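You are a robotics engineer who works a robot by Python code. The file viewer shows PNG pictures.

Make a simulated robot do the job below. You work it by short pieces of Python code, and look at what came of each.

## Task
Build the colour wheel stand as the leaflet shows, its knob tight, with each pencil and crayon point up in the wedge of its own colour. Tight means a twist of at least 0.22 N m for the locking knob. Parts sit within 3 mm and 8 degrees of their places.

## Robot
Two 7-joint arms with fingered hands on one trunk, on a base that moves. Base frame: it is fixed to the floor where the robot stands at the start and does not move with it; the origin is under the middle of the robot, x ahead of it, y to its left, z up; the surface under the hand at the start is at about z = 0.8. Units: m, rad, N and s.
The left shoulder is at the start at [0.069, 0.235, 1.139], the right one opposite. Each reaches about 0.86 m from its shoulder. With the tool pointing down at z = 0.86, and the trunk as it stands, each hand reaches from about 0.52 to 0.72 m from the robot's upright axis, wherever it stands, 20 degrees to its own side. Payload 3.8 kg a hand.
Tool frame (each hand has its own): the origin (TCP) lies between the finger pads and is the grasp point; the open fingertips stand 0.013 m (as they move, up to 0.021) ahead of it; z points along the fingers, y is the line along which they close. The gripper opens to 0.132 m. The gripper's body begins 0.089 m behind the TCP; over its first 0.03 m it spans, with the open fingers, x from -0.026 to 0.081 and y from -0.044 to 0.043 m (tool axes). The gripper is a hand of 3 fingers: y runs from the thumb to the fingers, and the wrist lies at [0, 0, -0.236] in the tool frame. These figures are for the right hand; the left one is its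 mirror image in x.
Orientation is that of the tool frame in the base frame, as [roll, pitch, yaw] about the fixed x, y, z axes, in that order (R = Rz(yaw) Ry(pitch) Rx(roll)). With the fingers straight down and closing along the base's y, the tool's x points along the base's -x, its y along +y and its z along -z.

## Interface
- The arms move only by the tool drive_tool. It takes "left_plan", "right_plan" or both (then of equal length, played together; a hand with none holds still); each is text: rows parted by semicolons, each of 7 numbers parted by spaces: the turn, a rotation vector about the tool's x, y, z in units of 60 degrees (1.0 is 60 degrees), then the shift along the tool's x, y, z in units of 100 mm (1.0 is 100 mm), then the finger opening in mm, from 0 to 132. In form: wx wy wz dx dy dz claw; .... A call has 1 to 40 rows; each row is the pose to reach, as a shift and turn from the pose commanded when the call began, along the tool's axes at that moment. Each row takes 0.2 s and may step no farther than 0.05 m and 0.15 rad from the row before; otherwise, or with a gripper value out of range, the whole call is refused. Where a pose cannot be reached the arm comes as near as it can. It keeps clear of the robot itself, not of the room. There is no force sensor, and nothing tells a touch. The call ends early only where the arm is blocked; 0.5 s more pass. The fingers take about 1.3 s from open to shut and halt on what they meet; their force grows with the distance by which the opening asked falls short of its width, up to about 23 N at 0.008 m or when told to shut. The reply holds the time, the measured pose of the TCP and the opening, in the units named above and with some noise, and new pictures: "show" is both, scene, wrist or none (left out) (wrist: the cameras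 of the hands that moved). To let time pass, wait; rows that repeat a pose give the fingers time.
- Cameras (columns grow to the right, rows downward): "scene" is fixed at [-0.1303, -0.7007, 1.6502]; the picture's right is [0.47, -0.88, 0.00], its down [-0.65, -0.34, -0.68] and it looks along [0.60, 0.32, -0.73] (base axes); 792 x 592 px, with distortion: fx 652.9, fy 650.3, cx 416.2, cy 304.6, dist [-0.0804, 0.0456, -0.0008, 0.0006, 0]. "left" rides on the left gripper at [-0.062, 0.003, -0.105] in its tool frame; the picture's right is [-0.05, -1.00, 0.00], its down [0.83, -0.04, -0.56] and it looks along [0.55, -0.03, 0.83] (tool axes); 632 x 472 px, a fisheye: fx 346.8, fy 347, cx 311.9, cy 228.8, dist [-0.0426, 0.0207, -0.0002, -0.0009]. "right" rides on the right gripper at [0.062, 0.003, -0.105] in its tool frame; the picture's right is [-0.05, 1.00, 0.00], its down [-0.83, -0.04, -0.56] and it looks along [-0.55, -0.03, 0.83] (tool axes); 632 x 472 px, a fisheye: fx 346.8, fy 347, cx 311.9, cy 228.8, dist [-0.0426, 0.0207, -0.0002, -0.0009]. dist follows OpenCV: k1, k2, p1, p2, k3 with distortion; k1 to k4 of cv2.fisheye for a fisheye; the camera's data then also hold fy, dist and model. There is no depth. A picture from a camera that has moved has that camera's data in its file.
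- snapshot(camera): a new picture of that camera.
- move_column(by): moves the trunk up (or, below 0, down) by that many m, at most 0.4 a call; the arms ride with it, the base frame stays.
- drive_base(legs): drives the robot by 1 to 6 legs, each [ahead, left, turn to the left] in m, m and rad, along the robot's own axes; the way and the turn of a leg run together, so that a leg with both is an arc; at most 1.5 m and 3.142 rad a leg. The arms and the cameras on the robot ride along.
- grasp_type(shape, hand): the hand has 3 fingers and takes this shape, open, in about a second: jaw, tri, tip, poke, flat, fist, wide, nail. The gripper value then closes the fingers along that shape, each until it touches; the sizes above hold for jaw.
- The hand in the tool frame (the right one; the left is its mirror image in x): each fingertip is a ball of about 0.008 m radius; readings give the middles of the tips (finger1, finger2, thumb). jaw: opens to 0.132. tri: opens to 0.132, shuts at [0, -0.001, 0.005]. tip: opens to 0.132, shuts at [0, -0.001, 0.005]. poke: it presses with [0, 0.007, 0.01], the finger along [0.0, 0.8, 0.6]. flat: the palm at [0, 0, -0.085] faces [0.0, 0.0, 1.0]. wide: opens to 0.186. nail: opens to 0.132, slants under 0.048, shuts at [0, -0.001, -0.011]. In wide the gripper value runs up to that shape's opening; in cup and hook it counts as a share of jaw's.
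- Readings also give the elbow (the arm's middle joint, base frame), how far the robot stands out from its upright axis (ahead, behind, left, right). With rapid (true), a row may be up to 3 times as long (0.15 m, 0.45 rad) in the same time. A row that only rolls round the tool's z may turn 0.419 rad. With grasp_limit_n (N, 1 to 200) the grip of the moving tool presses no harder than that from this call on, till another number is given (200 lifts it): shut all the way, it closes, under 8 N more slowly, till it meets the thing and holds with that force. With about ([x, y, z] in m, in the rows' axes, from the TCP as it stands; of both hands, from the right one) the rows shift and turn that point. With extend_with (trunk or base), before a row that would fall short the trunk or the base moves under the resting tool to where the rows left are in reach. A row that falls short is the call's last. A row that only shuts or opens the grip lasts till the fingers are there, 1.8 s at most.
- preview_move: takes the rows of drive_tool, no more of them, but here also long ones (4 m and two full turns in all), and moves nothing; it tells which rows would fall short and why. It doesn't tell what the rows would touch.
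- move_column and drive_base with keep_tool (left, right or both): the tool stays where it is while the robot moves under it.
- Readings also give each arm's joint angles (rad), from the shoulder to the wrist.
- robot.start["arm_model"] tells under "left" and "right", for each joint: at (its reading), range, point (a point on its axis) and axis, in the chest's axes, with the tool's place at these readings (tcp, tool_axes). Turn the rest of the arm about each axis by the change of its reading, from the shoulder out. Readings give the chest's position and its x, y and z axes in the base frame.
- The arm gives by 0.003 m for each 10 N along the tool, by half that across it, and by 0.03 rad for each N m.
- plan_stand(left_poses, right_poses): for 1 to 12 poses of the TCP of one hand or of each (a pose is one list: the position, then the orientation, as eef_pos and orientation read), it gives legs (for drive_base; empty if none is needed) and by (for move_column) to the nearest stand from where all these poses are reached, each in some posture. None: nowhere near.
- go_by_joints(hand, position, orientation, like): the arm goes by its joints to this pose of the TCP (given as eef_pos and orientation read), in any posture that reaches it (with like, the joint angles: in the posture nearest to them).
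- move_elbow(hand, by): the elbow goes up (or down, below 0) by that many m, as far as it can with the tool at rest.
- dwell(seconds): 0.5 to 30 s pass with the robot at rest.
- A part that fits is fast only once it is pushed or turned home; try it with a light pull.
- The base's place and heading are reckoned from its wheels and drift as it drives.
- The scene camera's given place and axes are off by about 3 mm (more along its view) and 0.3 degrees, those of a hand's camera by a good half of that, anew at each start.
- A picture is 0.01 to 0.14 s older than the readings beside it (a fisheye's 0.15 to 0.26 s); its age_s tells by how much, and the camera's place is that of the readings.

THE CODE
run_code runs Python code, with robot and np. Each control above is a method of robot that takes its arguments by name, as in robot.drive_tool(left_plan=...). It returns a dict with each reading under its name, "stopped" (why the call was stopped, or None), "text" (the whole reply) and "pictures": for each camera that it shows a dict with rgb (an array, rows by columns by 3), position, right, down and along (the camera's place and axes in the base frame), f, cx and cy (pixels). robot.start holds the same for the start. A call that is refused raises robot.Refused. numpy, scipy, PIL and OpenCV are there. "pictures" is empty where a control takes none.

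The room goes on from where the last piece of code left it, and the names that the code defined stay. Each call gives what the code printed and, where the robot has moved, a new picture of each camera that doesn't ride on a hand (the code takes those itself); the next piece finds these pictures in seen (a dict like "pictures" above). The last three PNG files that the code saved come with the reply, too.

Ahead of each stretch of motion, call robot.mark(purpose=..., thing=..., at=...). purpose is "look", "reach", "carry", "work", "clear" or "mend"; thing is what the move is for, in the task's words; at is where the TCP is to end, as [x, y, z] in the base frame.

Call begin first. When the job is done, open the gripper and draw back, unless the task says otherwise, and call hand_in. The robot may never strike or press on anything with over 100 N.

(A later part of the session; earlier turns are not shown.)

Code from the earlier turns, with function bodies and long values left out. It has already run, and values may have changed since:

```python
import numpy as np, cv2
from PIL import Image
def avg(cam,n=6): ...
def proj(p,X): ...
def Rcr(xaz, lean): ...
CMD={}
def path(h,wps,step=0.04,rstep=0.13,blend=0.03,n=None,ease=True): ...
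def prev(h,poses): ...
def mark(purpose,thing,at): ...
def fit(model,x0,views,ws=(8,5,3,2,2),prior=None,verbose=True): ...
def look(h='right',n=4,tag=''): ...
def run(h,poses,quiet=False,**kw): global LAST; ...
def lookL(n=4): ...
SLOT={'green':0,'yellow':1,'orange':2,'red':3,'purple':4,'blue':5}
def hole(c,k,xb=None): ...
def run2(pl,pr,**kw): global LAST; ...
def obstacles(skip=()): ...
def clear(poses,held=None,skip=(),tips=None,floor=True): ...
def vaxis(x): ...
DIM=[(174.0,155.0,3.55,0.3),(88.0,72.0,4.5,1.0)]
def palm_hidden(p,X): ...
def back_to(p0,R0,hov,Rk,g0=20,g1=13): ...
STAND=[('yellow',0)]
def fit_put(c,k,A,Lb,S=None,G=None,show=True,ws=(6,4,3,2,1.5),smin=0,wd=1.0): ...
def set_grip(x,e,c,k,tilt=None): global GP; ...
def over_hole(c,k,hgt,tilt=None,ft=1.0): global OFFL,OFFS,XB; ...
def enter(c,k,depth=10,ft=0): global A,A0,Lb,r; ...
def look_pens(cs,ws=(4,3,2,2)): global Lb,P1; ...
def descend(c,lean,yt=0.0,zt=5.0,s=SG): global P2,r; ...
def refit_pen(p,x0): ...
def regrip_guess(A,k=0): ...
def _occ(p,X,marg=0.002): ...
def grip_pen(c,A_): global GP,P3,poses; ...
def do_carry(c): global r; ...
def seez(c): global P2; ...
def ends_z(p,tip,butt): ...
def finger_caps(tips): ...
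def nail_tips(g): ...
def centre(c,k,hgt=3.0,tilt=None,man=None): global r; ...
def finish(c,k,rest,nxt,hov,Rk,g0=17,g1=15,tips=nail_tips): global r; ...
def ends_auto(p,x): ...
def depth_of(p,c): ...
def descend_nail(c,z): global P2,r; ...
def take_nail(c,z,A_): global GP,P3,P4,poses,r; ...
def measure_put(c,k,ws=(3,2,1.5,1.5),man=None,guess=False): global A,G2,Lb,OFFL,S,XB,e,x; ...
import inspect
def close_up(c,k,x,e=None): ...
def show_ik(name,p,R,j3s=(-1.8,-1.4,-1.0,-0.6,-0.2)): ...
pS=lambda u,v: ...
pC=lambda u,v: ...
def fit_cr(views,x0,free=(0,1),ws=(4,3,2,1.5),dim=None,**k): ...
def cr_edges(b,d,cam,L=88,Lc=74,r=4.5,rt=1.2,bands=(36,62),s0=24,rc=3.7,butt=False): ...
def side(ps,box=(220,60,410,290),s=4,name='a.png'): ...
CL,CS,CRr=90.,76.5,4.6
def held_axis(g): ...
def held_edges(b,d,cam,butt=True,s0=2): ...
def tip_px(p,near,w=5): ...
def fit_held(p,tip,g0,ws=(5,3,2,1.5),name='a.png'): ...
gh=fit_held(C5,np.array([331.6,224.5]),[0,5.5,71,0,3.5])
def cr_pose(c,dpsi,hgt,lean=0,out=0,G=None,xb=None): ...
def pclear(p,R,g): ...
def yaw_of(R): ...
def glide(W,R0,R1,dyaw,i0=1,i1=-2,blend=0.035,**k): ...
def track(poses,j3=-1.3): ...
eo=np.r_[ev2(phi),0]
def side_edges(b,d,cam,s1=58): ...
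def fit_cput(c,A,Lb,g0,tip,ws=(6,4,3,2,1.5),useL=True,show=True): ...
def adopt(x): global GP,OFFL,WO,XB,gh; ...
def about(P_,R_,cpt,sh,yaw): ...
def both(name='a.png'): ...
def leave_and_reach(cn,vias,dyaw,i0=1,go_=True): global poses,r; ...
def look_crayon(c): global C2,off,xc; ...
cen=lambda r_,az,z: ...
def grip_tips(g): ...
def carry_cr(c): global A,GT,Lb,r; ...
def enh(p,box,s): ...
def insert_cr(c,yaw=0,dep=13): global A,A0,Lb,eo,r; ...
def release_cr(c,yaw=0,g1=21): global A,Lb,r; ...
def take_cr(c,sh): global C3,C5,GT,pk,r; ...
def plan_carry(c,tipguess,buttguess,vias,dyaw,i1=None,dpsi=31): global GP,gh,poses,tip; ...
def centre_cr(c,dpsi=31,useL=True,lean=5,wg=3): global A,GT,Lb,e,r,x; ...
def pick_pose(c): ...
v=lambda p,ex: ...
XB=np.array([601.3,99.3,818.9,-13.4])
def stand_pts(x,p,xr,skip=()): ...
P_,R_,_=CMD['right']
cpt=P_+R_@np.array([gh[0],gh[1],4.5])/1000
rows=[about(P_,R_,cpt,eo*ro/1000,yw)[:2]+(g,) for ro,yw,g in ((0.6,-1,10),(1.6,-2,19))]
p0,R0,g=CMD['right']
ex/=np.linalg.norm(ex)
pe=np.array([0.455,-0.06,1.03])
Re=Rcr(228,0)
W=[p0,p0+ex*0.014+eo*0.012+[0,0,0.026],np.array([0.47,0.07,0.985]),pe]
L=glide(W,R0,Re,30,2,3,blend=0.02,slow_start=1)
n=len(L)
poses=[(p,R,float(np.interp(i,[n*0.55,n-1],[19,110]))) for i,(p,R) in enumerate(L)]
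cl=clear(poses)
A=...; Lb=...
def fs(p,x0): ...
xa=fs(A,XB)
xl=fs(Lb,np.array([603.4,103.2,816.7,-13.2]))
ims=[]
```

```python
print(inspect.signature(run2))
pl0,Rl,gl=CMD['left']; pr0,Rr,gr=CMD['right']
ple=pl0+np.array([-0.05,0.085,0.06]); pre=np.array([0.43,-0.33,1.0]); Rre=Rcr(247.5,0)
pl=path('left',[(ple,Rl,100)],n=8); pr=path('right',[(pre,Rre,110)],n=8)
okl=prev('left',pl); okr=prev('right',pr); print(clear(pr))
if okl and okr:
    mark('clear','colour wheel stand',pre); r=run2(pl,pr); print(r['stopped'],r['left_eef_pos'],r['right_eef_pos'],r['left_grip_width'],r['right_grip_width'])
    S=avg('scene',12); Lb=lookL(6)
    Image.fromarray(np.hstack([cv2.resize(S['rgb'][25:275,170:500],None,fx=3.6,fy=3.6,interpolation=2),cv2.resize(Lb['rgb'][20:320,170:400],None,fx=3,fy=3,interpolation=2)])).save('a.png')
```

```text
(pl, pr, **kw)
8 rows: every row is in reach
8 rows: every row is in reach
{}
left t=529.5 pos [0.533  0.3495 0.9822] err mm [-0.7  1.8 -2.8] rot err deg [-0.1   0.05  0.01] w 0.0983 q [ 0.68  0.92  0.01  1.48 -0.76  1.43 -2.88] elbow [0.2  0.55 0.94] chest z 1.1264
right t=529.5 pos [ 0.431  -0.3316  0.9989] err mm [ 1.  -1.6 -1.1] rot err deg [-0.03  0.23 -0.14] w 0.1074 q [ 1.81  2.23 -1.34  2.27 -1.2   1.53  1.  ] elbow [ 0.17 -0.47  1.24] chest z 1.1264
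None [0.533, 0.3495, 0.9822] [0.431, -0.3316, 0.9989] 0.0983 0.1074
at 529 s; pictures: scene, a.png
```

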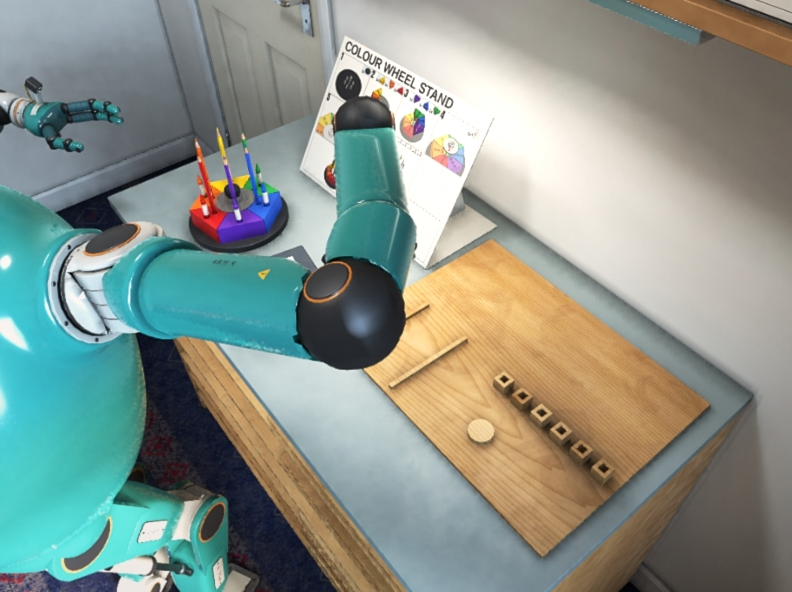

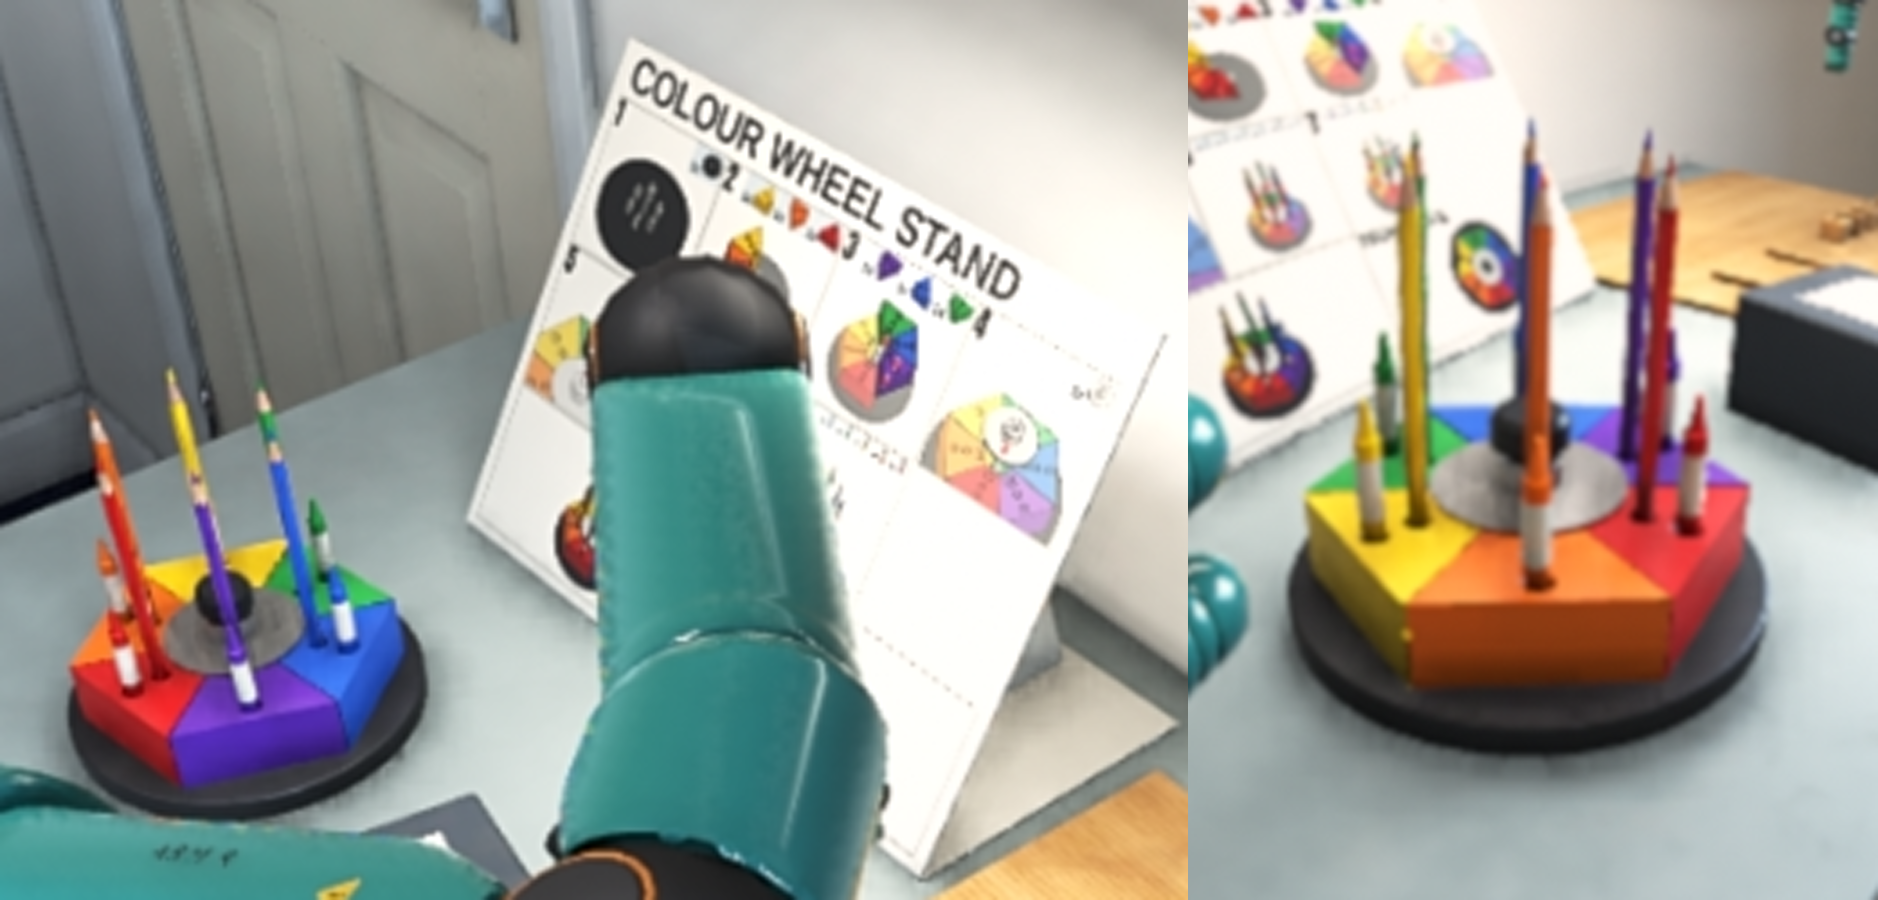

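Request:
hand_in()

```text
Handed in.
```

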